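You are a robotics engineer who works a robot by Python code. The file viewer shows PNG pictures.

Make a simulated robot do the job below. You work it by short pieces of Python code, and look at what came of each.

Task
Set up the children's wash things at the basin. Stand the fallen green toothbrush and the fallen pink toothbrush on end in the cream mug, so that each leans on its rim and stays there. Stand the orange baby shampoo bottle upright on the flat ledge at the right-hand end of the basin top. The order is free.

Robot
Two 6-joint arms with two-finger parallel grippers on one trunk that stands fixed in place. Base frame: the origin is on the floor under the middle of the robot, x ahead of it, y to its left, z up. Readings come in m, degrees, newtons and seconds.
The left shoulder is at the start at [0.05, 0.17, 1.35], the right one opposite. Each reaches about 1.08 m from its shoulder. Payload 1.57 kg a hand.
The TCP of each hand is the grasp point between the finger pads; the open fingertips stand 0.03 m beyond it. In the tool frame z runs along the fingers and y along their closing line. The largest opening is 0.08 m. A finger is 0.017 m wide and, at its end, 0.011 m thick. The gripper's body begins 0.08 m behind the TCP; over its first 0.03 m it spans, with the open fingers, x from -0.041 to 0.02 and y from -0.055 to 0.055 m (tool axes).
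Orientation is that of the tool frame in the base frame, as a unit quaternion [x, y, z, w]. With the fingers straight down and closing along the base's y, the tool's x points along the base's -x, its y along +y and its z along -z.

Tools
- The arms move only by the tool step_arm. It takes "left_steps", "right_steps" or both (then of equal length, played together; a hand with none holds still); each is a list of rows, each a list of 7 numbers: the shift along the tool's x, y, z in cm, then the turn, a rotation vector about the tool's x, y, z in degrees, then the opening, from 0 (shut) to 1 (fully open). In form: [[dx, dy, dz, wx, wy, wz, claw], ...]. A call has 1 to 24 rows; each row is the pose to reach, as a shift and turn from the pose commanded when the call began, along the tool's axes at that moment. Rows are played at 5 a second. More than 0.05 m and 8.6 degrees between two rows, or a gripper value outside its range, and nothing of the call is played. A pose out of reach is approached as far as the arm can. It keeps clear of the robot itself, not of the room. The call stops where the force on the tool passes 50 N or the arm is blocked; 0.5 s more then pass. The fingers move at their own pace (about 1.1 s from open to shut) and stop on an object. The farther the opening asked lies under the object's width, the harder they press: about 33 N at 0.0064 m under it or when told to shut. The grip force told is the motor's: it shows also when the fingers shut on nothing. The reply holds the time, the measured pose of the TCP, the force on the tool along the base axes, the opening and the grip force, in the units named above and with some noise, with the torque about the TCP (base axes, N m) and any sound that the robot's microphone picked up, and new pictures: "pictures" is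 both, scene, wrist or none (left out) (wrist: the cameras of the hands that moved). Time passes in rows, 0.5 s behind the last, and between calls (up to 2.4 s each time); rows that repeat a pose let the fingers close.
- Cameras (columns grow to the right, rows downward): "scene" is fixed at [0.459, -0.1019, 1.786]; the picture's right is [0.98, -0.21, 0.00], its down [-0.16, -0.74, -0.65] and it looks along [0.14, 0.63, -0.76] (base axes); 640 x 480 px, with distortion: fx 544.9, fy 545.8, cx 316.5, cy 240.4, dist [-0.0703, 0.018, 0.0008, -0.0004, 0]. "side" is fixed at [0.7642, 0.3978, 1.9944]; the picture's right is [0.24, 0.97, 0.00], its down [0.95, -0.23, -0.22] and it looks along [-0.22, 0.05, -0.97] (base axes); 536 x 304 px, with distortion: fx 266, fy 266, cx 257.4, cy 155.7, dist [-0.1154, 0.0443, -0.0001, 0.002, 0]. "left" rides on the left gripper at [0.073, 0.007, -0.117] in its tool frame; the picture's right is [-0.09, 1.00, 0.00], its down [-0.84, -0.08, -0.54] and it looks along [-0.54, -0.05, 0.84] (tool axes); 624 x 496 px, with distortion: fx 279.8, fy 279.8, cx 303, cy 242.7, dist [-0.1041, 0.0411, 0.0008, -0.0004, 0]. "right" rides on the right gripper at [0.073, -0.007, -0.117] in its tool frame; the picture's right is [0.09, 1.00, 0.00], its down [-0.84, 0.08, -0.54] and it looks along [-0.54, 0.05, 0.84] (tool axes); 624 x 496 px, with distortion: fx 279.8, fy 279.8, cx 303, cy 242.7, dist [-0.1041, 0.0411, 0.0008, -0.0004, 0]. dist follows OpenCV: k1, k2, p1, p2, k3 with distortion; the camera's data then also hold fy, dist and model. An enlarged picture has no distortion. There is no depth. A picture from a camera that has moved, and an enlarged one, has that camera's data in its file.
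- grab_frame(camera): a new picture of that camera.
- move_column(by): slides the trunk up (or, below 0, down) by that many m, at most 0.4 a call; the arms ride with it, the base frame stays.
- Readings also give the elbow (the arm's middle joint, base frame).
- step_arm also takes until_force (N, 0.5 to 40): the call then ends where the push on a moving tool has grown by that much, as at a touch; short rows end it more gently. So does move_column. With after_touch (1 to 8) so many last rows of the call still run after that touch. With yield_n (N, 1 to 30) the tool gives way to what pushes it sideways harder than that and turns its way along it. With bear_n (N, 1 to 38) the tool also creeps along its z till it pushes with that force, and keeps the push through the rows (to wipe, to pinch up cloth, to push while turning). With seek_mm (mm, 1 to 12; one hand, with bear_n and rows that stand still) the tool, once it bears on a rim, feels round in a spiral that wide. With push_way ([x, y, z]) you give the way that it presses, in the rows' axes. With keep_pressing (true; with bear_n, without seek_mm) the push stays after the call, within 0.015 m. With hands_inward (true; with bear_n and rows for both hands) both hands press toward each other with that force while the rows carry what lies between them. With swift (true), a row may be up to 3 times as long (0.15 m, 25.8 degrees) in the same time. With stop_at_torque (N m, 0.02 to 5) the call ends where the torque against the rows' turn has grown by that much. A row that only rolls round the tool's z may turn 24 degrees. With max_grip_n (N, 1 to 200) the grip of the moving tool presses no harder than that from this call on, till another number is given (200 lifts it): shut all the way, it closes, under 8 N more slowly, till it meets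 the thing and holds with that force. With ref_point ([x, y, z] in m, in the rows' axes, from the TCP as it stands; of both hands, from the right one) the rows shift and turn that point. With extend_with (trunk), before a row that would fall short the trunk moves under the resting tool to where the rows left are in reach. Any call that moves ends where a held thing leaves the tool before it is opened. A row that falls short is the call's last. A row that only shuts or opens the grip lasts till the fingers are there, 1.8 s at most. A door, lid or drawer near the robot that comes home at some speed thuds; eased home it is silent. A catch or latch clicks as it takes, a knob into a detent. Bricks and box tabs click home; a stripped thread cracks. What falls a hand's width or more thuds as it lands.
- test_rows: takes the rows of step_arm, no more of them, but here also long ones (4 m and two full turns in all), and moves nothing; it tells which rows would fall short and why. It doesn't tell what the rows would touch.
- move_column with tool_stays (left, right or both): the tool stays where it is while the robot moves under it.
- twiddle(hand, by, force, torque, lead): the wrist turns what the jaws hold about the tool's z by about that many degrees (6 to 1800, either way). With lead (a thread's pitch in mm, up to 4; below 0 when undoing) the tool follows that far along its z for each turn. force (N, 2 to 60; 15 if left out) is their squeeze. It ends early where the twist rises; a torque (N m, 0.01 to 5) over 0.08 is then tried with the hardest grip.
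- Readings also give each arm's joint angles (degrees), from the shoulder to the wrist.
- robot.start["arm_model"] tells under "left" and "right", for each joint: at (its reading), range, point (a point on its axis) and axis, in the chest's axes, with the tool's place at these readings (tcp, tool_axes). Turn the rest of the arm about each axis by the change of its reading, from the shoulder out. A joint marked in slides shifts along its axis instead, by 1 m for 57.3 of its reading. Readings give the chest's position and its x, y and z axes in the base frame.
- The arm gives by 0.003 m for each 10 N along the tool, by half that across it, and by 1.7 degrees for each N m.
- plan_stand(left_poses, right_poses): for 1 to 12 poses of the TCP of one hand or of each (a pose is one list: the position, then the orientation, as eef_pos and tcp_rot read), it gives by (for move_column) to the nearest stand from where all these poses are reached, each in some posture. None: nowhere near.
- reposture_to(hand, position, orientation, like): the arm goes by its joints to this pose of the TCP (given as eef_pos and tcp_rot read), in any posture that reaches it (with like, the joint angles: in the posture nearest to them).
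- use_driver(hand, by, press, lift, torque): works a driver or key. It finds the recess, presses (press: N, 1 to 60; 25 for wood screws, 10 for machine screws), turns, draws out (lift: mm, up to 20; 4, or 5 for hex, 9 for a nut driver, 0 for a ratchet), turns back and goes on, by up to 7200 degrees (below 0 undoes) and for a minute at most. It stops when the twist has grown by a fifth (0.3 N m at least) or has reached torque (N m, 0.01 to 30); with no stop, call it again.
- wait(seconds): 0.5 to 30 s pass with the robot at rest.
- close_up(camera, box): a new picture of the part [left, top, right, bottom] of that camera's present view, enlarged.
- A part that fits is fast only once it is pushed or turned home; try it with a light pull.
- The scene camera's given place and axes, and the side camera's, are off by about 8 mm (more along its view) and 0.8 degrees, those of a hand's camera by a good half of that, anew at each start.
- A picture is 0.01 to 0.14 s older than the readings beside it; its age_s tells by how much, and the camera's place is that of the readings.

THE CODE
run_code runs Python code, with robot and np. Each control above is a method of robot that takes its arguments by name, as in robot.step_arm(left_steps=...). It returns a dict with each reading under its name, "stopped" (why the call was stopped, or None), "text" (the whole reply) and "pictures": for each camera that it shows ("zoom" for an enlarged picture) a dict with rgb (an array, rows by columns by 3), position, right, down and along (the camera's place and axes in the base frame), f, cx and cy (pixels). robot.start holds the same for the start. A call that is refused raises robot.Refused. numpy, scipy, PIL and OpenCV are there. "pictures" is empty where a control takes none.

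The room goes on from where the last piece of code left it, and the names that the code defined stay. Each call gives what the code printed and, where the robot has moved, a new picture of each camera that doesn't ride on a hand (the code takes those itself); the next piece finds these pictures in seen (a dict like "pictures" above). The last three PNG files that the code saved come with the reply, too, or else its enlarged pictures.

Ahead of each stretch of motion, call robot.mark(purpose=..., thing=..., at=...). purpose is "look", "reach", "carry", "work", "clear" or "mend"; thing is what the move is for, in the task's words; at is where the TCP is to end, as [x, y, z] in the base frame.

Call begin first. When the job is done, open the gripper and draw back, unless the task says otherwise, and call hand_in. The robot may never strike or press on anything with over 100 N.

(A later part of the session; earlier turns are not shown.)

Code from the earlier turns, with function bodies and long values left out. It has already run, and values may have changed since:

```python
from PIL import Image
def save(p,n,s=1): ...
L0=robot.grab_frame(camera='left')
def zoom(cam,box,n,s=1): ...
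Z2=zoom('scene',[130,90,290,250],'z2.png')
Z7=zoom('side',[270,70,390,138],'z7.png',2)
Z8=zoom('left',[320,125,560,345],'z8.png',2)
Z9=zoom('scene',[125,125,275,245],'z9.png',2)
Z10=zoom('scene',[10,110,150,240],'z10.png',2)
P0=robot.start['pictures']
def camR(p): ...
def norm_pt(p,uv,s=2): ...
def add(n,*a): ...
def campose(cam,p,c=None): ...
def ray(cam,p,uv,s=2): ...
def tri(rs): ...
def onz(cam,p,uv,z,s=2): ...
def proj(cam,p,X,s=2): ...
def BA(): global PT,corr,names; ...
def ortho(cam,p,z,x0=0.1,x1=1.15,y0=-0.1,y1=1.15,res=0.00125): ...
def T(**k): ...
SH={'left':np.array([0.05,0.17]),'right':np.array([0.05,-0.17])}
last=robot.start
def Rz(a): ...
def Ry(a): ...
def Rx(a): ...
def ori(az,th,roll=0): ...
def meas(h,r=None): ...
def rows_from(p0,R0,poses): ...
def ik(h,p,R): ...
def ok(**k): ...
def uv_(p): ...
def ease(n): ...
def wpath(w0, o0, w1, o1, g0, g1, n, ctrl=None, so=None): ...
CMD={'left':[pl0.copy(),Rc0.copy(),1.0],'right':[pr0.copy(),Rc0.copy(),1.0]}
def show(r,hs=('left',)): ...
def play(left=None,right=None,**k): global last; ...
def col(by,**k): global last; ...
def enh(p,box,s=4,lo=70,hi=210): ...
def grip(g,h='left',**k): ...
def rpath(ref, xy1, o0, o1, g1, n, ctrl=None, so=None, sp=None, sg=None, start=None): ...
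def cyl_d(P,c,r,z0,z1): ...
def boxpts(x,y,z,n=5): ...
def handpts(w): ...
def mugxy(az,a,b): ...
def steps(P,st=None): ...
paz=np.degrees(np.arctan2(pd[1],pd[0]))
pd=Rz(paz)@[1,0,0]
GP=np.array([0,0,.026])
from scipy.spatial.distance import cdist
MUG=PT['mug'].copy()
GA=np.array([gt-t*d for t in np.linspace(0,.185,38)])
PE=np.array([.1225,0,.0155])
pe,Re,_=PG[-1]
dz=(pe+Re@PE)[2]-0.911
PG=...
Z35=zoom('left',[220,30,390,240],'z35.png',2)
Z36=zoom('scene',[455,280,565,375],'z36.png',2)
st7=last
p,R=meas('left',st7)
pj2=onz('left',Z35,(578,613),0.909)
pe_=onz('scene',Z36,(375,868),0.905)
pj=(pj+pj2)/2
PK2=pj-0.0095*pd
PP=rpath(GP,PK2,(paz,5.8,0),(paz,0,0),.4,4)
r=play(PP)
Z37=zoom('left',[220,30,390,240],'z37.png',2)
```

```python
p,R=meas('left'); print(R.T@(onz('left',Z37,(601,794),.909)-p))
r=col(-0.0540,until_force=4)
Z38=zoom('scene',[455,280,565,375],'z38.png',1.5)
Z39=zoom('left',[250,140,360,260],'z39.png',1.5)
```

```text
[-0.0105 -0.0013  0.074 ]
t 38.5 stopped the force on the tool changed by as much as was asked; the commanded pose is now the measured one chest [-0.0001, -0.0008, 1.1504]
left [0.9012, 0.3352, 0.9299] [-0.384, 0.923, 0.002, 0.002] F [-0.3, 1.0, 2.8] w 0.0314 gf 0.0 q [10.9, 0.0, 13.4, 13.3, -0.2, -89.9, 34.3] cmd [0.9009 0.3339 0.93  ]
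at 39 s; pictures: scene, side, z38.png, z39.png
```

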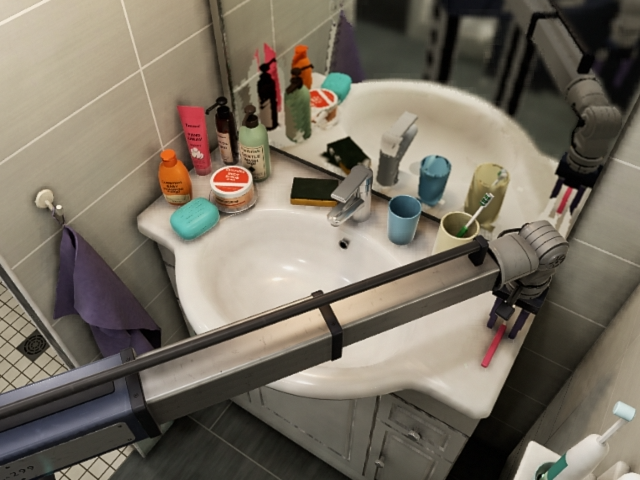

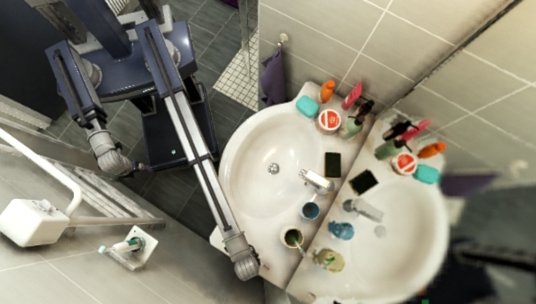

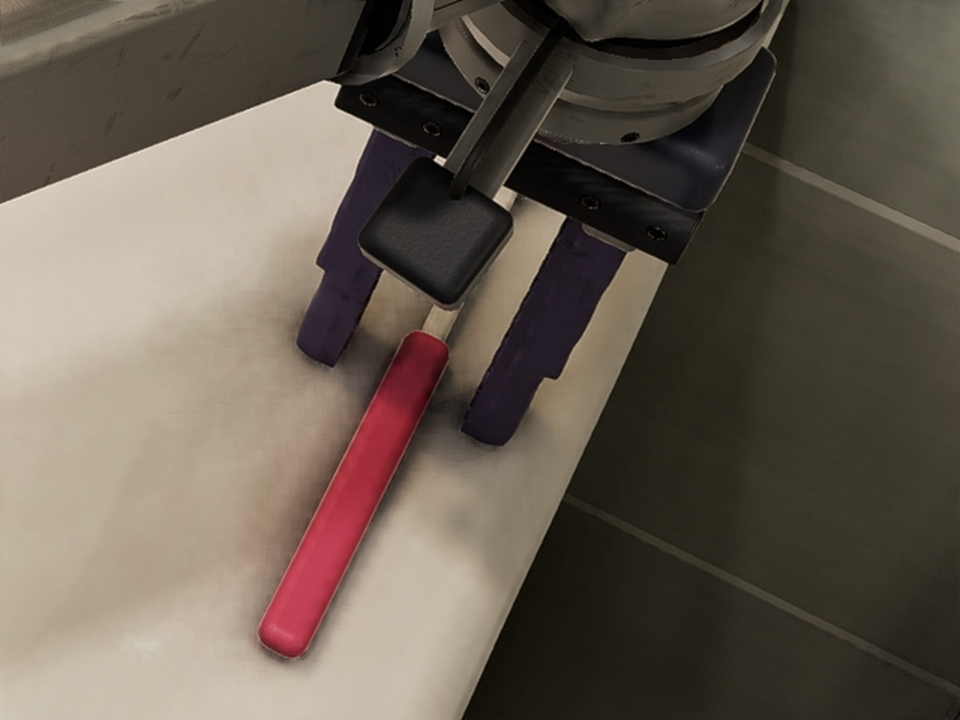

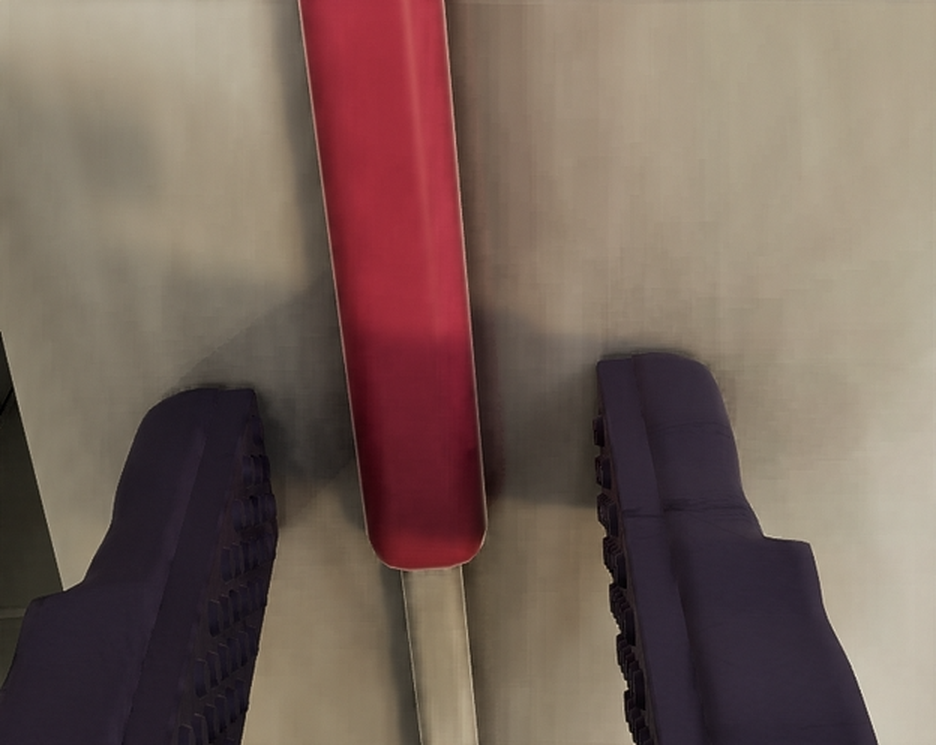

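```python
p,R=meas('left'); CMD['left']=[np.array([0.9008,0.3347,0.930]),R,0.4]
r=grip(0,max_grip_n=20); st9=last
Z40=zoom('left',[200,20,400,280],'z40.png',1.5)
```

```text
t 39.9 stopped None chest [-0.0001, -0.001, 1.1503]
left [0.9011, 0.3353, 0.9298] [-0.384, 0.923, 0.0, 0.0] F [-0.7, 0.3, 2.8] w 0.0109 gf 19.0 q [11.0, 0.0, 13.4, 13.3, 0.0, -89.9, 34.2] cmd [0.9008 0.3347 0.93  ]
left_mean force [0.41, 0.51, 3.36]
right_mean force [0.07, -0.1, -0.02]
left joints allow a turn about the tool's z of [200.0, -130.0]
at 40 s; pictures: scene, side, z40.png
```

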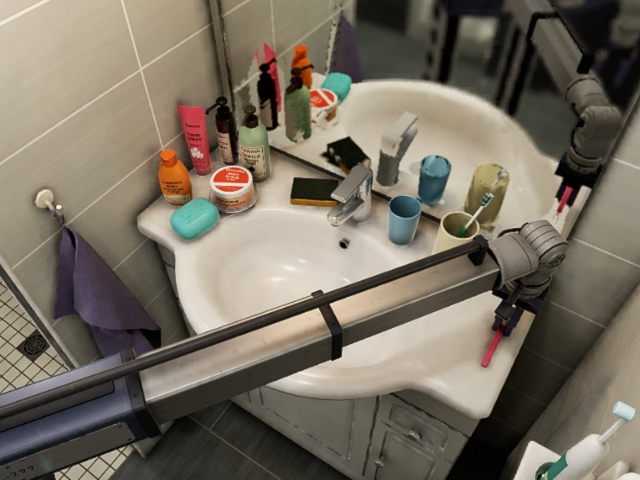

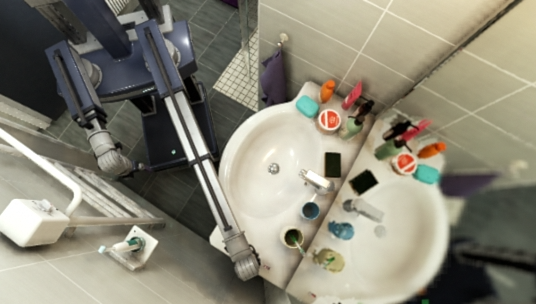

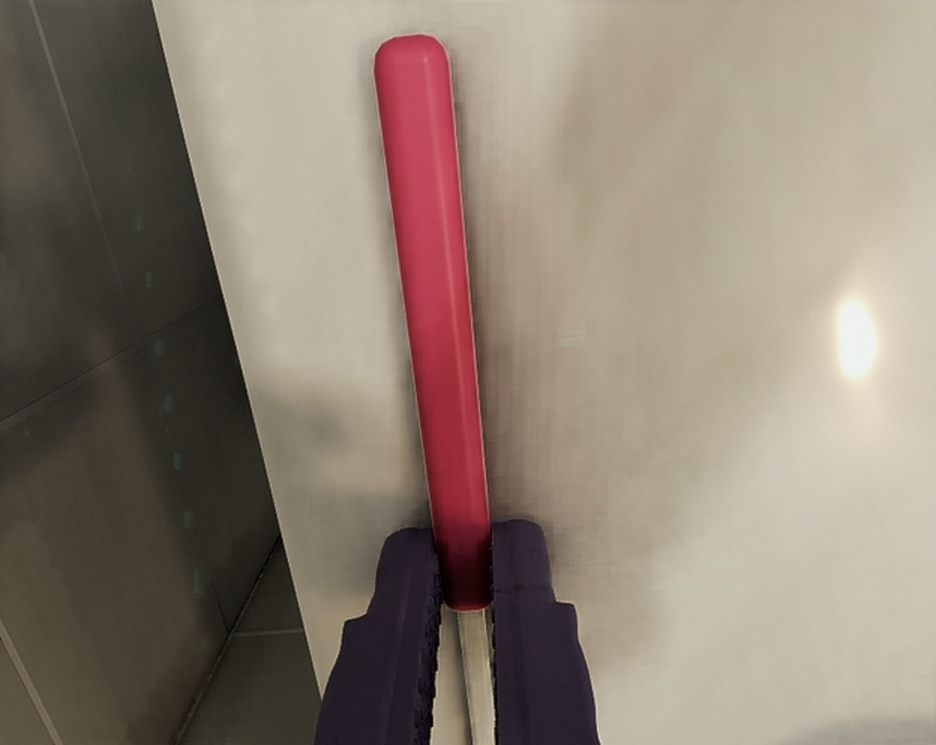

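```python
p,R=meas('left',st9); print(R.T@(onz('left',Z40,(411,37),.905,1.5)-p))
PE=np.array([.091,0,.0255]); BRP=np.array([[x,0,.0255] for x in np.linspace(.091,-.094,30)])
kw=dict(ctrl=(0.81,0.41),so=lambda s:1-(1-s)**1.45,sp=lambda s:s**1.4)
st=[CMD['left'][0]+[0,0,.05],CMD['left'][1],0]
PG=rpath(PE,mugxy(12.5,-.015,.0158),(paz,0,0),(19,73.5,0),0,17,start=st,**kw)
cl=np.array([[cyl_d(p+BRP@R.T,MUG,.04,.9,1.012).min(),cdist(p+BRP@R.T,GA).min(),cyl_d(p+handpts(.012)@R.T,MUG,.04,.9,1.012).min(),(p+BRP@R.T)[:,2].min()] for p,R,g in PG]).min(0)
print(cl,steps(PG,st),PG[-1][0]+PG[-1][1]@PE)
assert cl[0]>.015 and steps(PG,st)[1]<8.5
pe,Re,_=PG[-1]; dz=(pe+Re@PE)[2]-0.938
robot.mark(purpose='carry',thing='pink toothbrush',at=[float(x) for x in pe-[0,0,dz]])
r=col(0.05)
if r['stopped'] is None and r['left_width']>0.009:
    Z41=zoom('left',[200,20,400,280],'z41.png',1.5)
    r=play(PG)
    Z42=zoom('left',[200,20,400,280],'z42.png',1.5)
    Z33=zoom('side',[250,212,340,263],'z33.png',2)
    Z34=zoom('scene',[400,115,530,255],'z34.png',2)
    st6=last
```

```text
[0.092  0.0014 0.0248]
[0.0151 0.0527 0.046  0.9386] (np.float64(0.02481814887622677), np.float64(7.716381627743083)) [0.8447 0.5211 1.043 ]
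t 41.2 stopped None chest [0.0003, -0.0003, 1.2003]
left [0.9005, 0.3346, 0.9797] [-0.384, 0.923, 0.0, 0.001] F [-0.2, 0.3, 0.0] w 0.0109 gf 18.7 q [10.9, 0.0, 13.3, 13.3, -0.1, -89.9, 34.2] cmd [0.9008 0.3347 0.98  ]
t 45.4 stopped None chest [0.0002, 0.0005, 1.2011]
left [0.8455, 0.522, 1.1372] [-0.132, 0.791, 0.099, 0.589] F [0.6, 0.8, -0.1] w 0.0109 gf 18.3 q [25.3, 0.0, 7.5, 7.4, 20.4, -17.8, -21.4] cmd [0.846  0.5215 1.1375]
left joints allow a turn about the tool's z of [150.0, -190.0]
at 45 s; pictures: scene, side, z42.png, z33.png, z34.png
```

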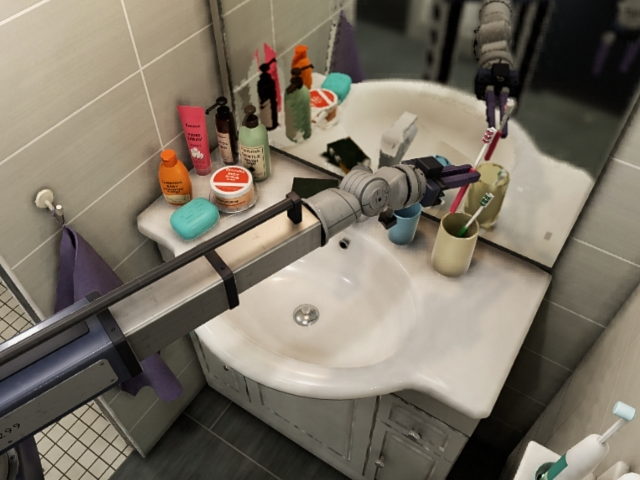

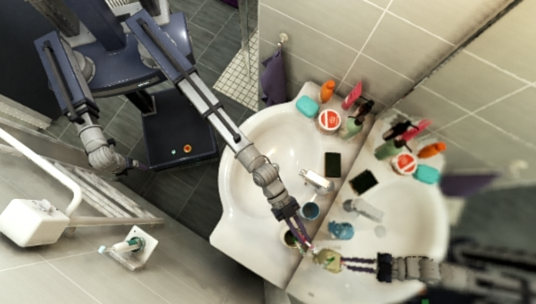

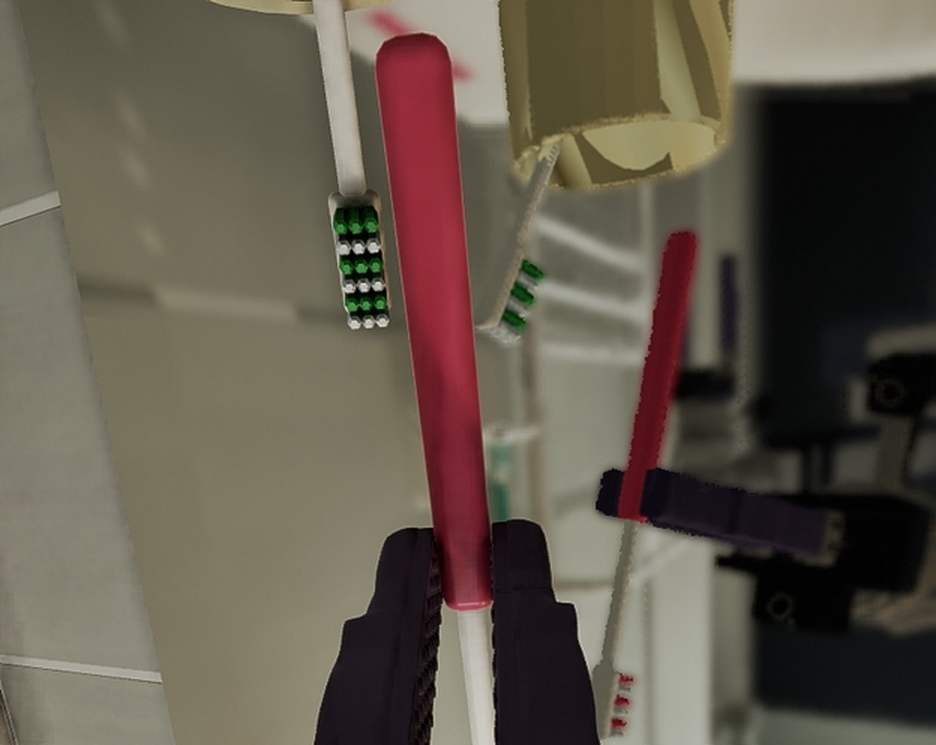

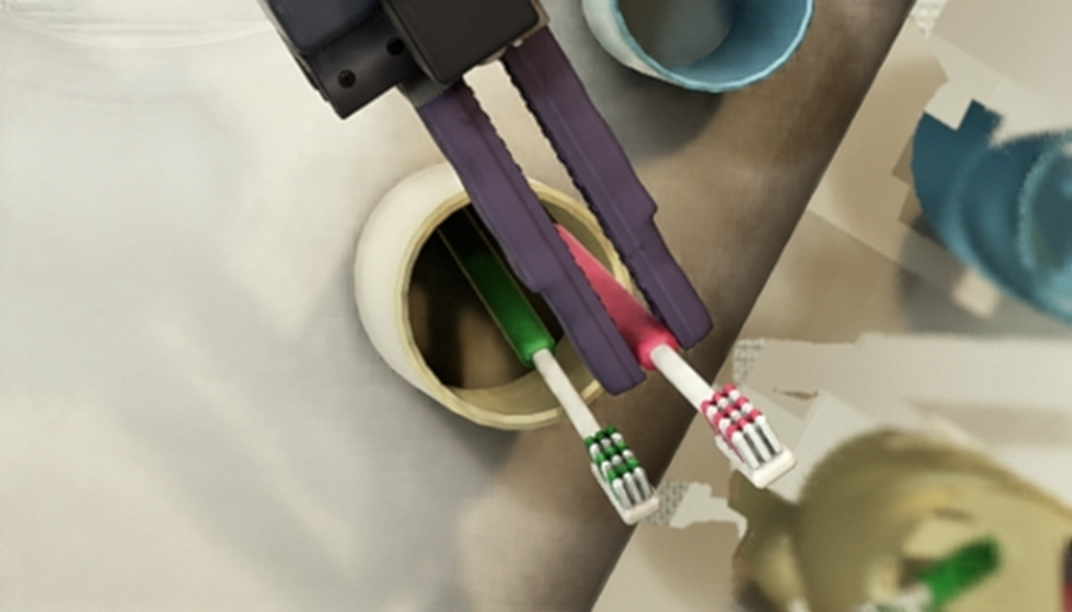

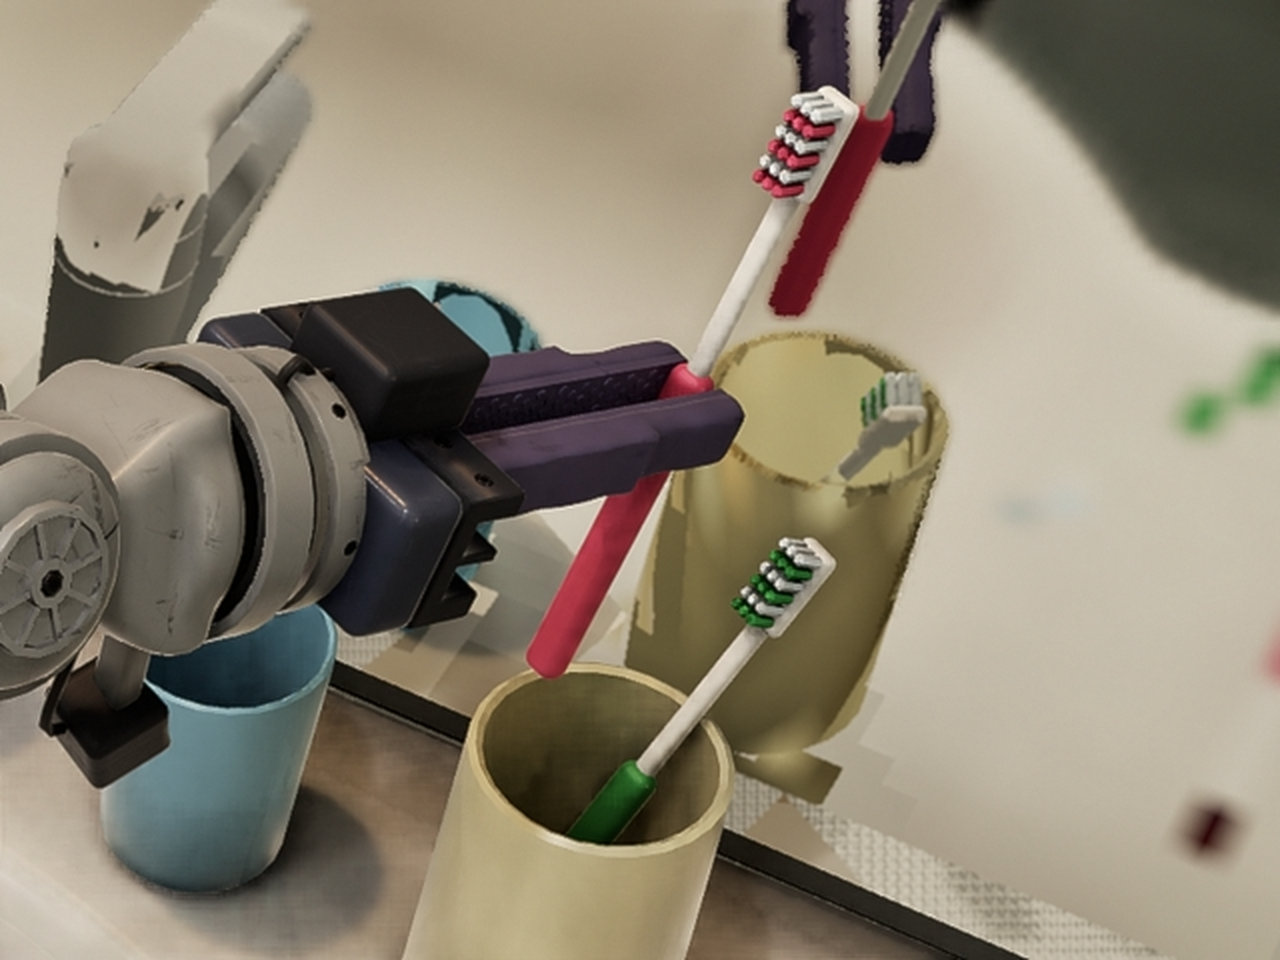

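```python
rel=lambda x: Rz(-12.5)@(x-MUG)
f,e=tri([ray('scene',Z34,(546,671)),ray('left',Z42,(413,36),1.5)]); print('foot',rel(f),e)
j,e=tri([ray('scene',Z34,(697,372)),ray('side',Z33,(658,351))]); print('junction',rel(j),e)
t,e=tri([ray('scene',Z34,(843,98)),ray('side',Z33,(777,469))]); print('tip',rel(t),e)
print('foot extrap',rel(j+(j-t)/np.linalg.norm(j-t)*.102))
p,R=meas('left')
for dz in (.100,.103,.105,.107):
    H=p+handpts(.012)@R.T-[0,0,dz]; H2=p+handpts(.02)@R.T-[0,0,dz]
    print(dz,cyl_d(H,MUG,.037,.9,MUG[2]).min(),cyl_d(H,(0.785,0.60),.034,.9,.992).min(),cdist(H2,GA).min(),(f-[0,0,dz])[2])
```

```text
foot [-0.0138  0.0157  0.0291] [0.0, 0.0]
junction [0.0115 0.0171 0.129 ] [0.1, 0.1]
tip [0.0363 0.0203 0.2065] [0.4, 0.4]
foot extrap [-0.0195  0.0131  0.0319]
0.1 0.008388684780507472 0.05660986552634636 0.013929780195879236 0.9411355076088103
0.103 0.00538868478050758 0.05454757595157612 0.01259508012136987 0.9381355076088103
0.105 0.003388684780507578 0.05299683213881074 0.011449672022953704 0.9361355076088103
0.107 0.0013886847805075764 0.0513479006117388 0.010561909657002901 0.9341355076088103
at 45 s; pictures: none, as the robot has not moved
```

```python
for nm,a,b,c in (('green tuft',(368,321),(795,548),(621,474)),('green neck top',(352,193),(754,630),None)):
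    x,e=tri([ray('left',Z42,a,1.5),ray('scene',Z34,b)]); print(nm,rel(x),e)
    if c: x,e=tri([ray('side',Z33,c),ray('scene',Z34,b)]); print(nm,'side',rel(x),e)
x,e=tri([ray('left',Z42,(469,608),1.5),ray('scene',Z34,(693,374))]); print('pink j',rel(x),e)
x,e=tri([ray('side',Z33,(541,351)),ray('scene',Z34,(644,769))]); print('green j',rel(x),e)
# left edges of both handles in the side picture
for nm,uv,z in (('pink edge',(565,226),1.045),('green edge',(490,247),0.945),('green edge r',(464,268),0.945)): print(nm,rel(onz('side',Z33,uv,z)))
print(rel(p+R@[.091,0.001,.026]),rel(p+R@[-.01,0,.026]))
Z43=zoom('side',[268,222,320,252],'z43.png',2)
```

```text
green tuft [0.0501 0.0017 0.0619] [0.7, 0.7]
green tuft side [ 0.0459 -0.0011  0.0672] [0.4, 0.4]
green neck top [0.0433 0.001  0.0347] [0.3, 0.3]
pink j [0.0112 0.0175 0.1278] [0.2, 0.2]
green j [ 0.0174  0.001  -0.0113] [0.6, 0.6]
pink edge [-0.0176  0.0209  0.0329]
green edge [-0.0118  0.0067 -0.0671]
green edge r [-0.0097 -0.0042 -0.0671]
[-0.0153  0.0175  0.0305] [0.0136 0.0197 0.1273]
at 45 s; pictures: z43.png
```

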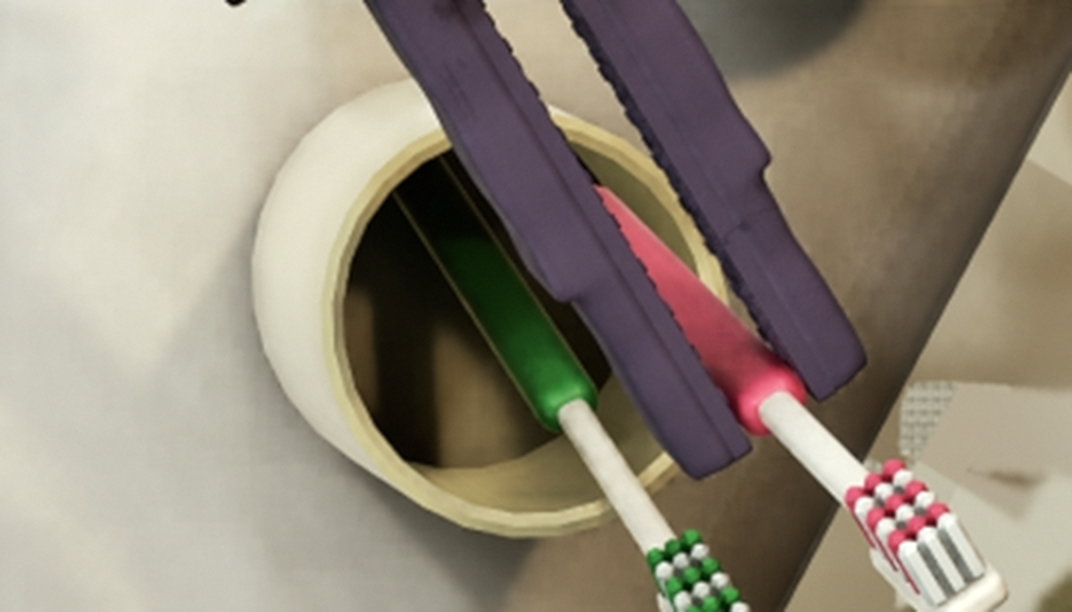

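```python
r=col(-0.104)
Z44=zoom('scene',[400,175,520,285],'z44.png',1.5)
Z45=zoom('side',[268,222,320,252],'z45.png',2)
Z46=zoom('left',[200,130,400,290],'z46.png',1.5)
```

```text
t 47.2 stopped None chest [0.0001, 0.0006, 1.0961]
left [0.8462, 0.5208, 1.0331] [-0.131, 0.791, 0.098, 0.589] F [-0.5, -0.1, 0.2] w 0.0109 gf 18.9 q [25.3, 0.0, 7.5, 7.4, 20.4, -17.7, -21.4] cmd [0.846  0.5215 1.0335]
at 47 s; pictures: scene, side, z44.png, z45.png, z46.png
```

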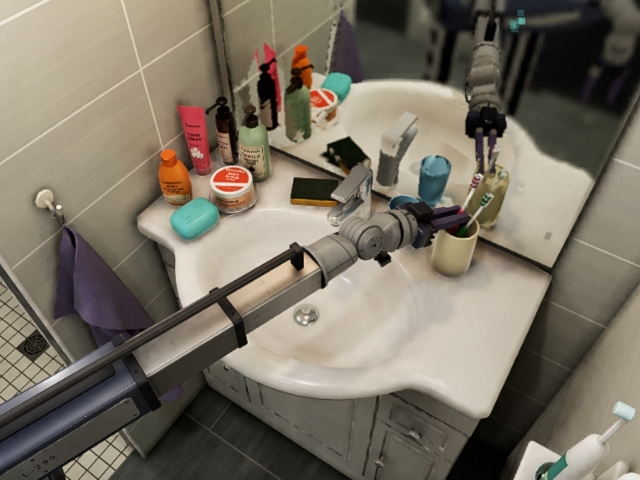

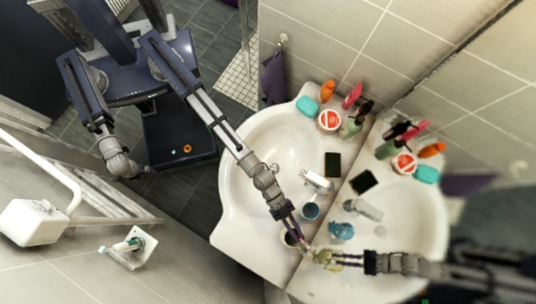

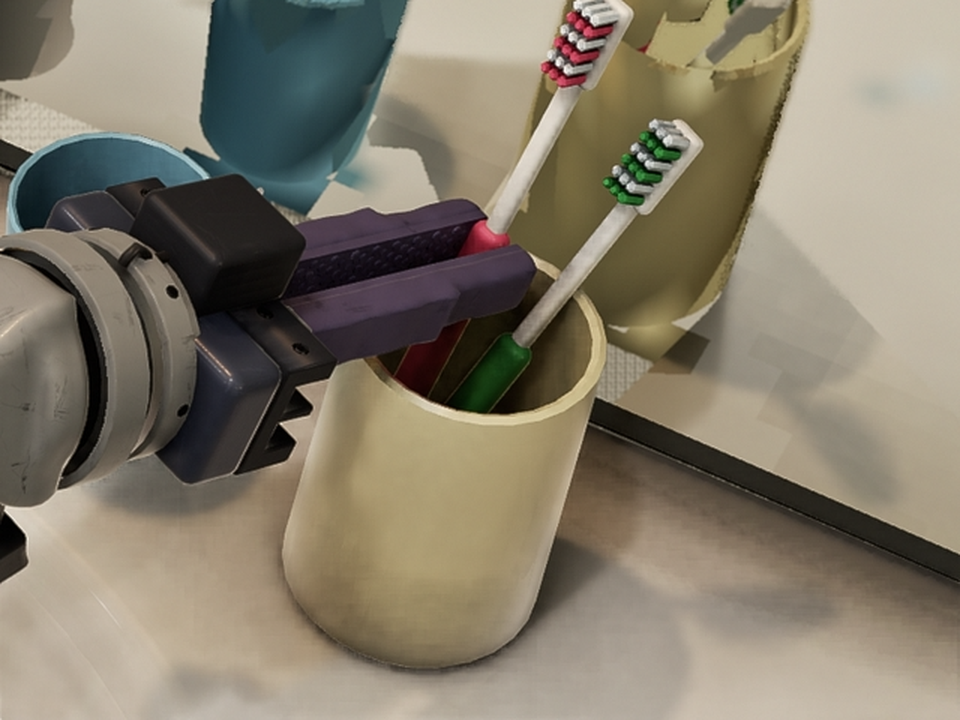

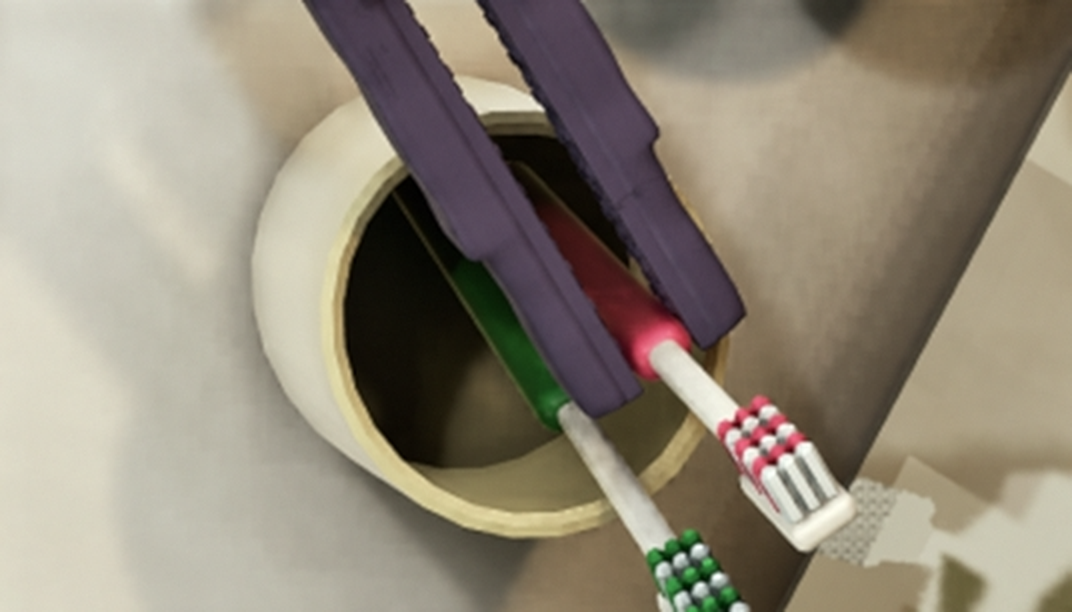

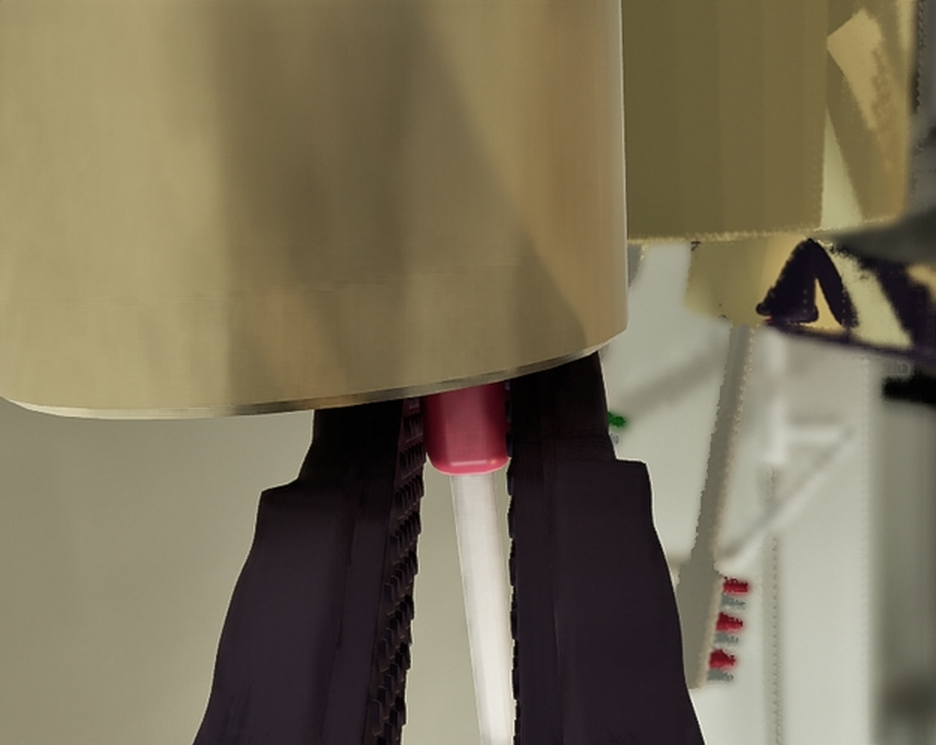

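```python
robot.mark(purpose='clear',thing='pink toothbrush',at=[float(x) for x in CMD['left'][0]+[0,0,.15]])
r=grip(0.23)
Z47=zoom('scene',[420,175,510,255],'z47.png',2)
Z48=zoom('side',[265,222,330,259],'z48.png',2)
Z49=zoom('left',[200,130,400,290],'z49.png',1.5)
```

```text
t 47.9 stopped None chest [0.0002, 0.0006, 1.0966]
left [0.8465, 0.5204, 1.0329] [-0.131, 0.792, 0.098, 0.589] F [-0.1, 0.3, 0.0] w 0.0181 gf 0.0 q [25.2, 0.0, 7.5, 7.4, 20.1, -17.9, -21.1] cmd [0.846  0.5215 1.0335]
left_mean force [-0.07, 0.39, 0.06]
right_mean force [0.0, 0.03, 0.46]
left joints allow a turn about the tool's z of [150.0, -190.0]
at 48 s; pictures: scene, side, z47.png, z48.png, z49.png
```

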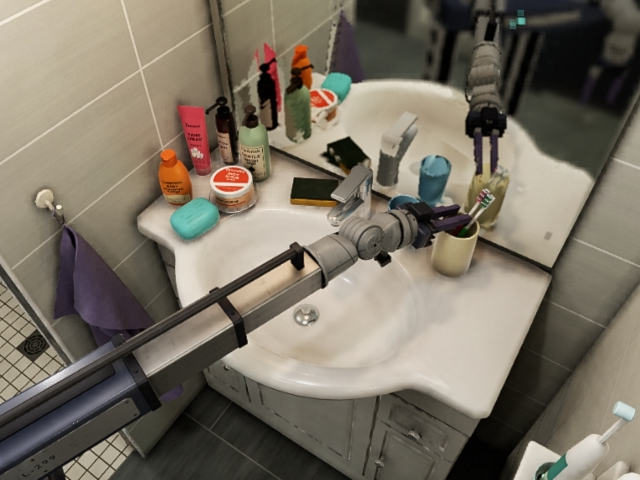

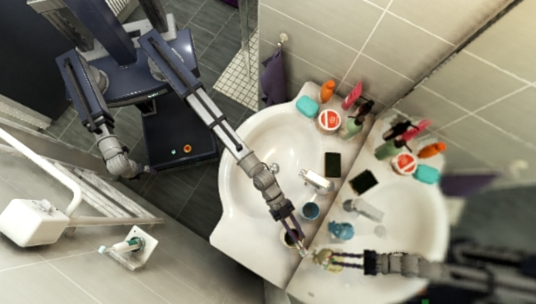

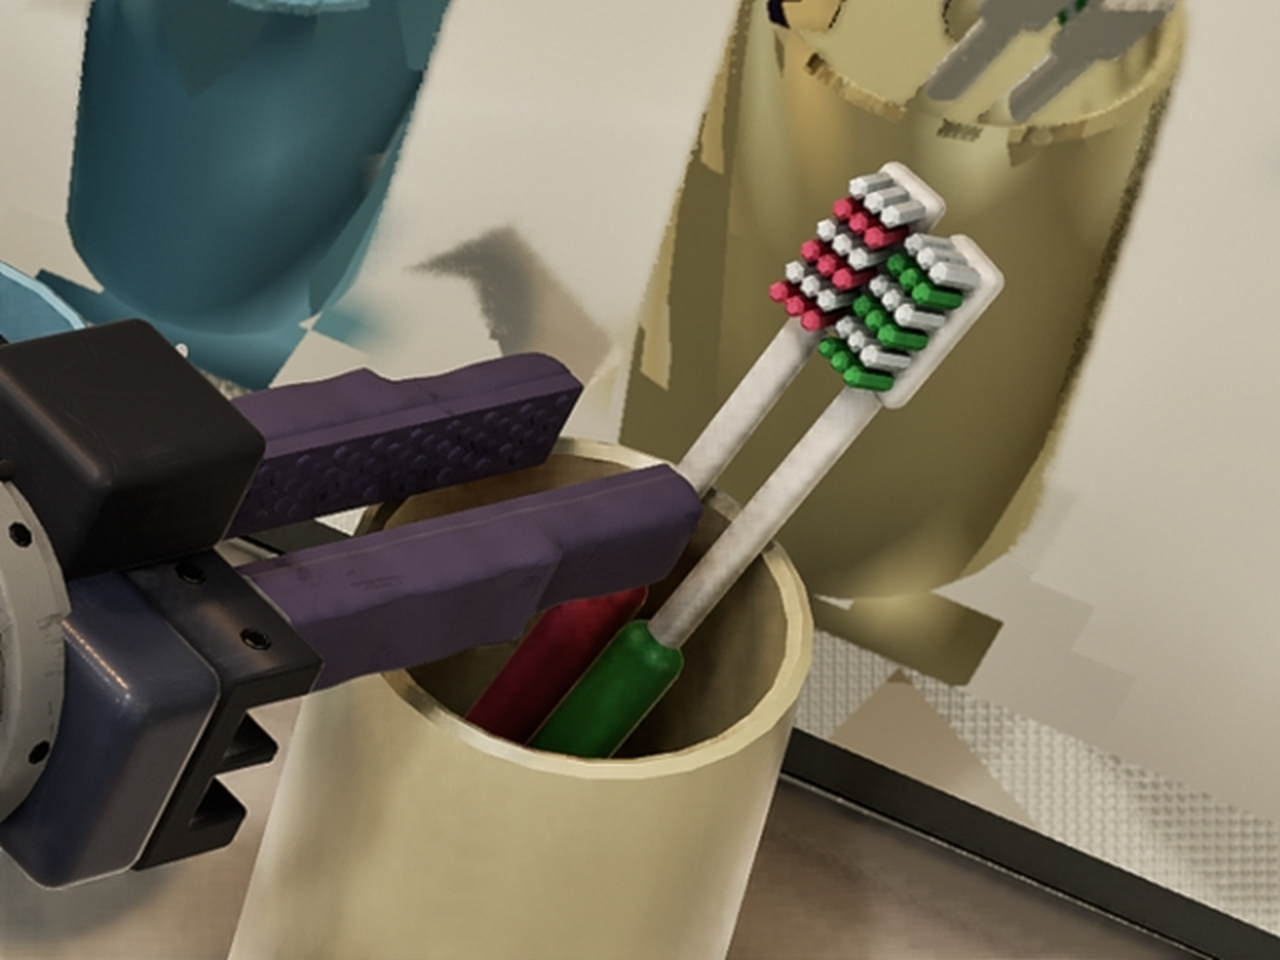

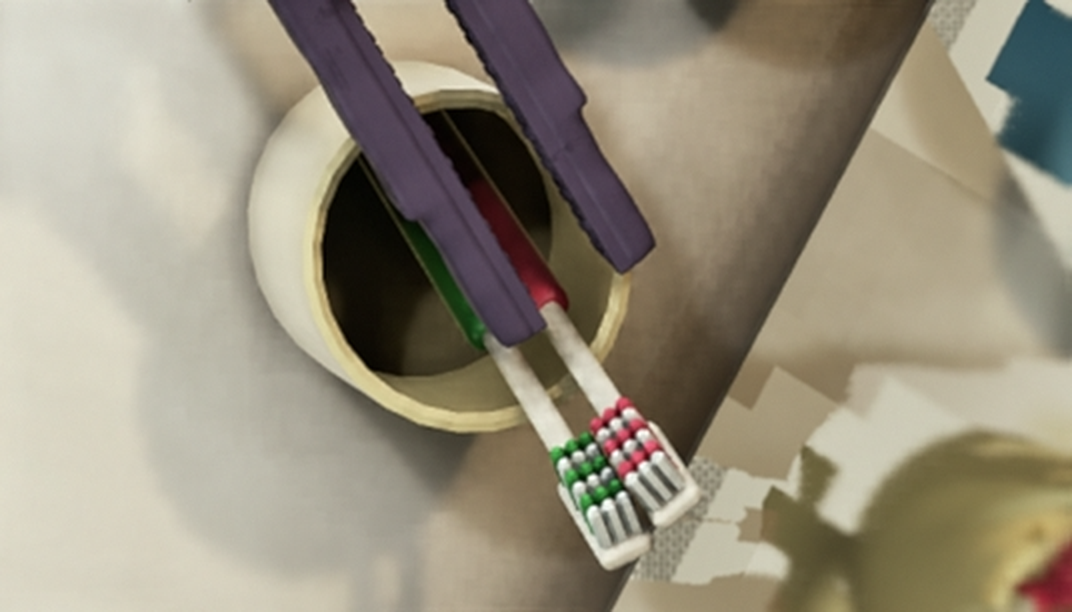

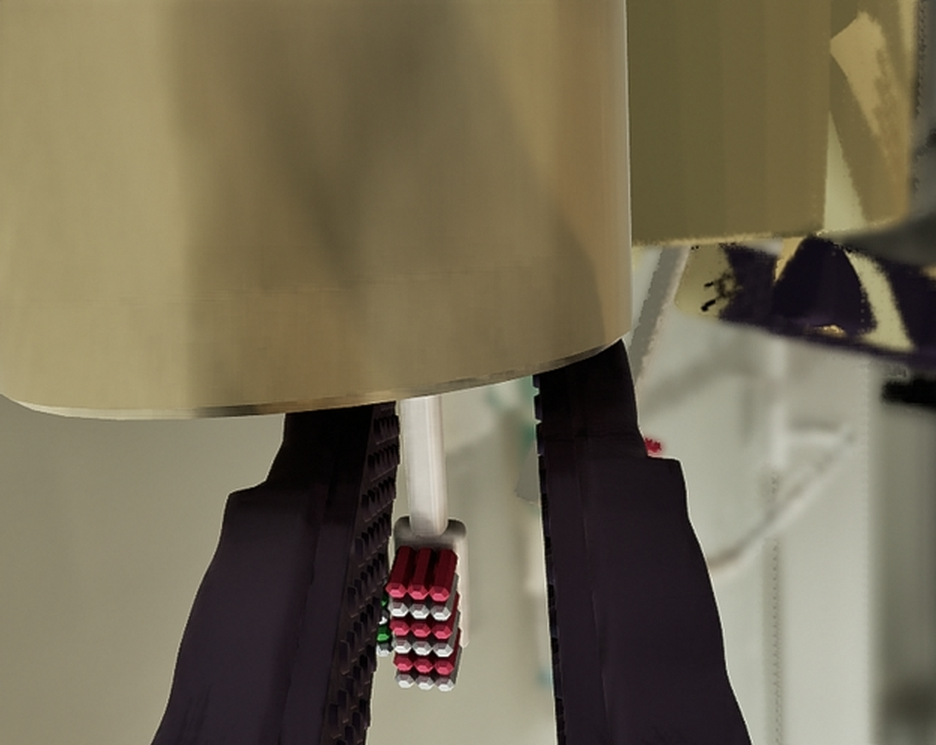

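```python
CAP=PT['cap'].copy(); print('cap',CAP)
for uv in [(326,245),(443,228),(385,197),(388,274)]: print('cap r',np.linalg.norm(onz('scene',Z9,uv,CAP[2])-CAP))
for uv in [(720,690),(852,665),(786,629),(780,729)]: print('cap r L',np.linalg.norm(onz('left',Z8,uv,CAP[2])-CAP))
def nearaxis(cam,pic,uv,c=CAP,s=2):
    o,d=ray(cam,pic,uv,s); t=((c-o)[:2]@d[:2])/(d[:2]@d[:2]); x=o+t*d; return x[2].round(4),(x-c)[:2]
for uv in [(347,318),(462,295),(322,322),(490,292),(312,405),(548,380),(330,500),(578,470),(590,580),(375,610)]: print(uv,nearaxis('scene',Z9,uv))
for uv in [(424,235),(550,225),(455,160),(440,305),(520,280)]: print('side',uv,nearaxis('side',Z7,uv))
tab,e=tri([ray('scene',Z9,(372,283)),ray('left',Z8,(718,662)),ray('side',Z7,(497,136))]); print('tab',tab-CAP,e)
print('wall pts',PT['tileX'],PT['tileX2'],PT['cornerA'],[uv_(PT[n]) for n in ('tileX','tileX2','cornerA','cap','tube_top_l','tube_top_r','hooktip')])
print('hook base',tri([ray('scene',Z10,(382,657)),ray('left',L0['pictures']['left'],(535,18),1.5)]))
print('scrub',tri([ray('scene',Z9,(893,443)),ray('side',Z7,(520,450))]))
print('green pump',tri([ray('scene',Z2,(441,59),1),ray('side',Z7,(803,440))]))
print('faucet lever tip',tri([ray('scene',P0['scene'],(678,393)),ray('side',P0['side'],(923,520),3)]))
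Z50=zoom('scene',[380,250,570,430],'z50.png',2)
Z51=zoom('side',[200,205,325,295],'z51.png',2)
Image.fromarray(ortho('side',Z51,0.9,0.65,1.1,0.15,0.6,0.0005)).save('o2.png')
```

```text
cap [0.325  0.8113 1.0376]
cap r 0.015333870957195732
cap r 0.01526077081839872
cap r 0.015406734440485698
cap r 0.01613731208512945
cap r L 0.014091560428862657
cap r L 0.015116947041278559
cap r L 0.015226915336318798
cap r L 0.0166656109439805
(347, 318) (np.float64(1.0134), array([-0.0153, -0.0025]))
(462, 295) (np.float64(1.0119), array([0.0151, 0.002 ]))
(322, 322) (np.float64(1.0143), array([-0.0217, -0.0037]))
(490, 292) (np.float64(1.0109), array([0.0224, 0.0027]))
(312, 405) (np.float64(0.9876), array([-0.0305, -0.0055]))
(548, 380) (np.float64(0.9763), array([0.0315, 0.0035]))
(330, 500) (np.float64(0.953), array([-0.0335, -0.0062]))
(578, 470) (np.float64(0.9415), array([0.0333, 0.0037]))
(590, 580) (np.float64(0.8987), array([0.0289, 0.0033]))
(375, 610) (np.float64(0.9083), array([-0.0309, -0.0056]))
side (424, 235) (np.float64(0.913), array([-0.0167, -0.0193]))
side (550, 225) (np.float64(0.9758), array([0.0192, 0.0187]))
side (455, 160) (np.float64(0.9899), array([-0.0183, -0.0214]))
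side (440, 305) (np.float64(0.8526), array([-0.0008, -0.0008]))
side (520, 280) (np.float64(0.9166), array([0.0204, 0.0197]))
tab [-0.0046 -0.016  -0.0022] [0.4, 0.9, 0.8]
wall pts [0.3077 0.8766 1.0043] [0.3081 0.8768 1.2045] [0.2222 0.7855 0.8907] [array([-0.4023,  0.8374,  1.0043]), array([-0.4021,  0.8379,  1.2045]), array([-0.3983,  0.7126,  0.8907]), array([-0.3439,  0.8035,  1.0376]), array([-0.3896,  0.8953,  1.086 ]), array([-0.3362,  0.9212,  1.0862]), array([-0.3572,  0.5502,  1.0935])]
hook base (array([0.1074, 0.6725, 1.0903]), [1.6, 1.6])
scrub (array([0.4469, 0.7872, 0.9598]), [0.2, 0.2])
green pump (array([0.5109, 0.8546, 1.0914]), [0.1, 0.1])
faucet lever tip (array([0.6496, 0.616 , 1.0325]), [0.2, 0.2])
at 48 s; pictures: z50.png, z51.png, o2.png
```

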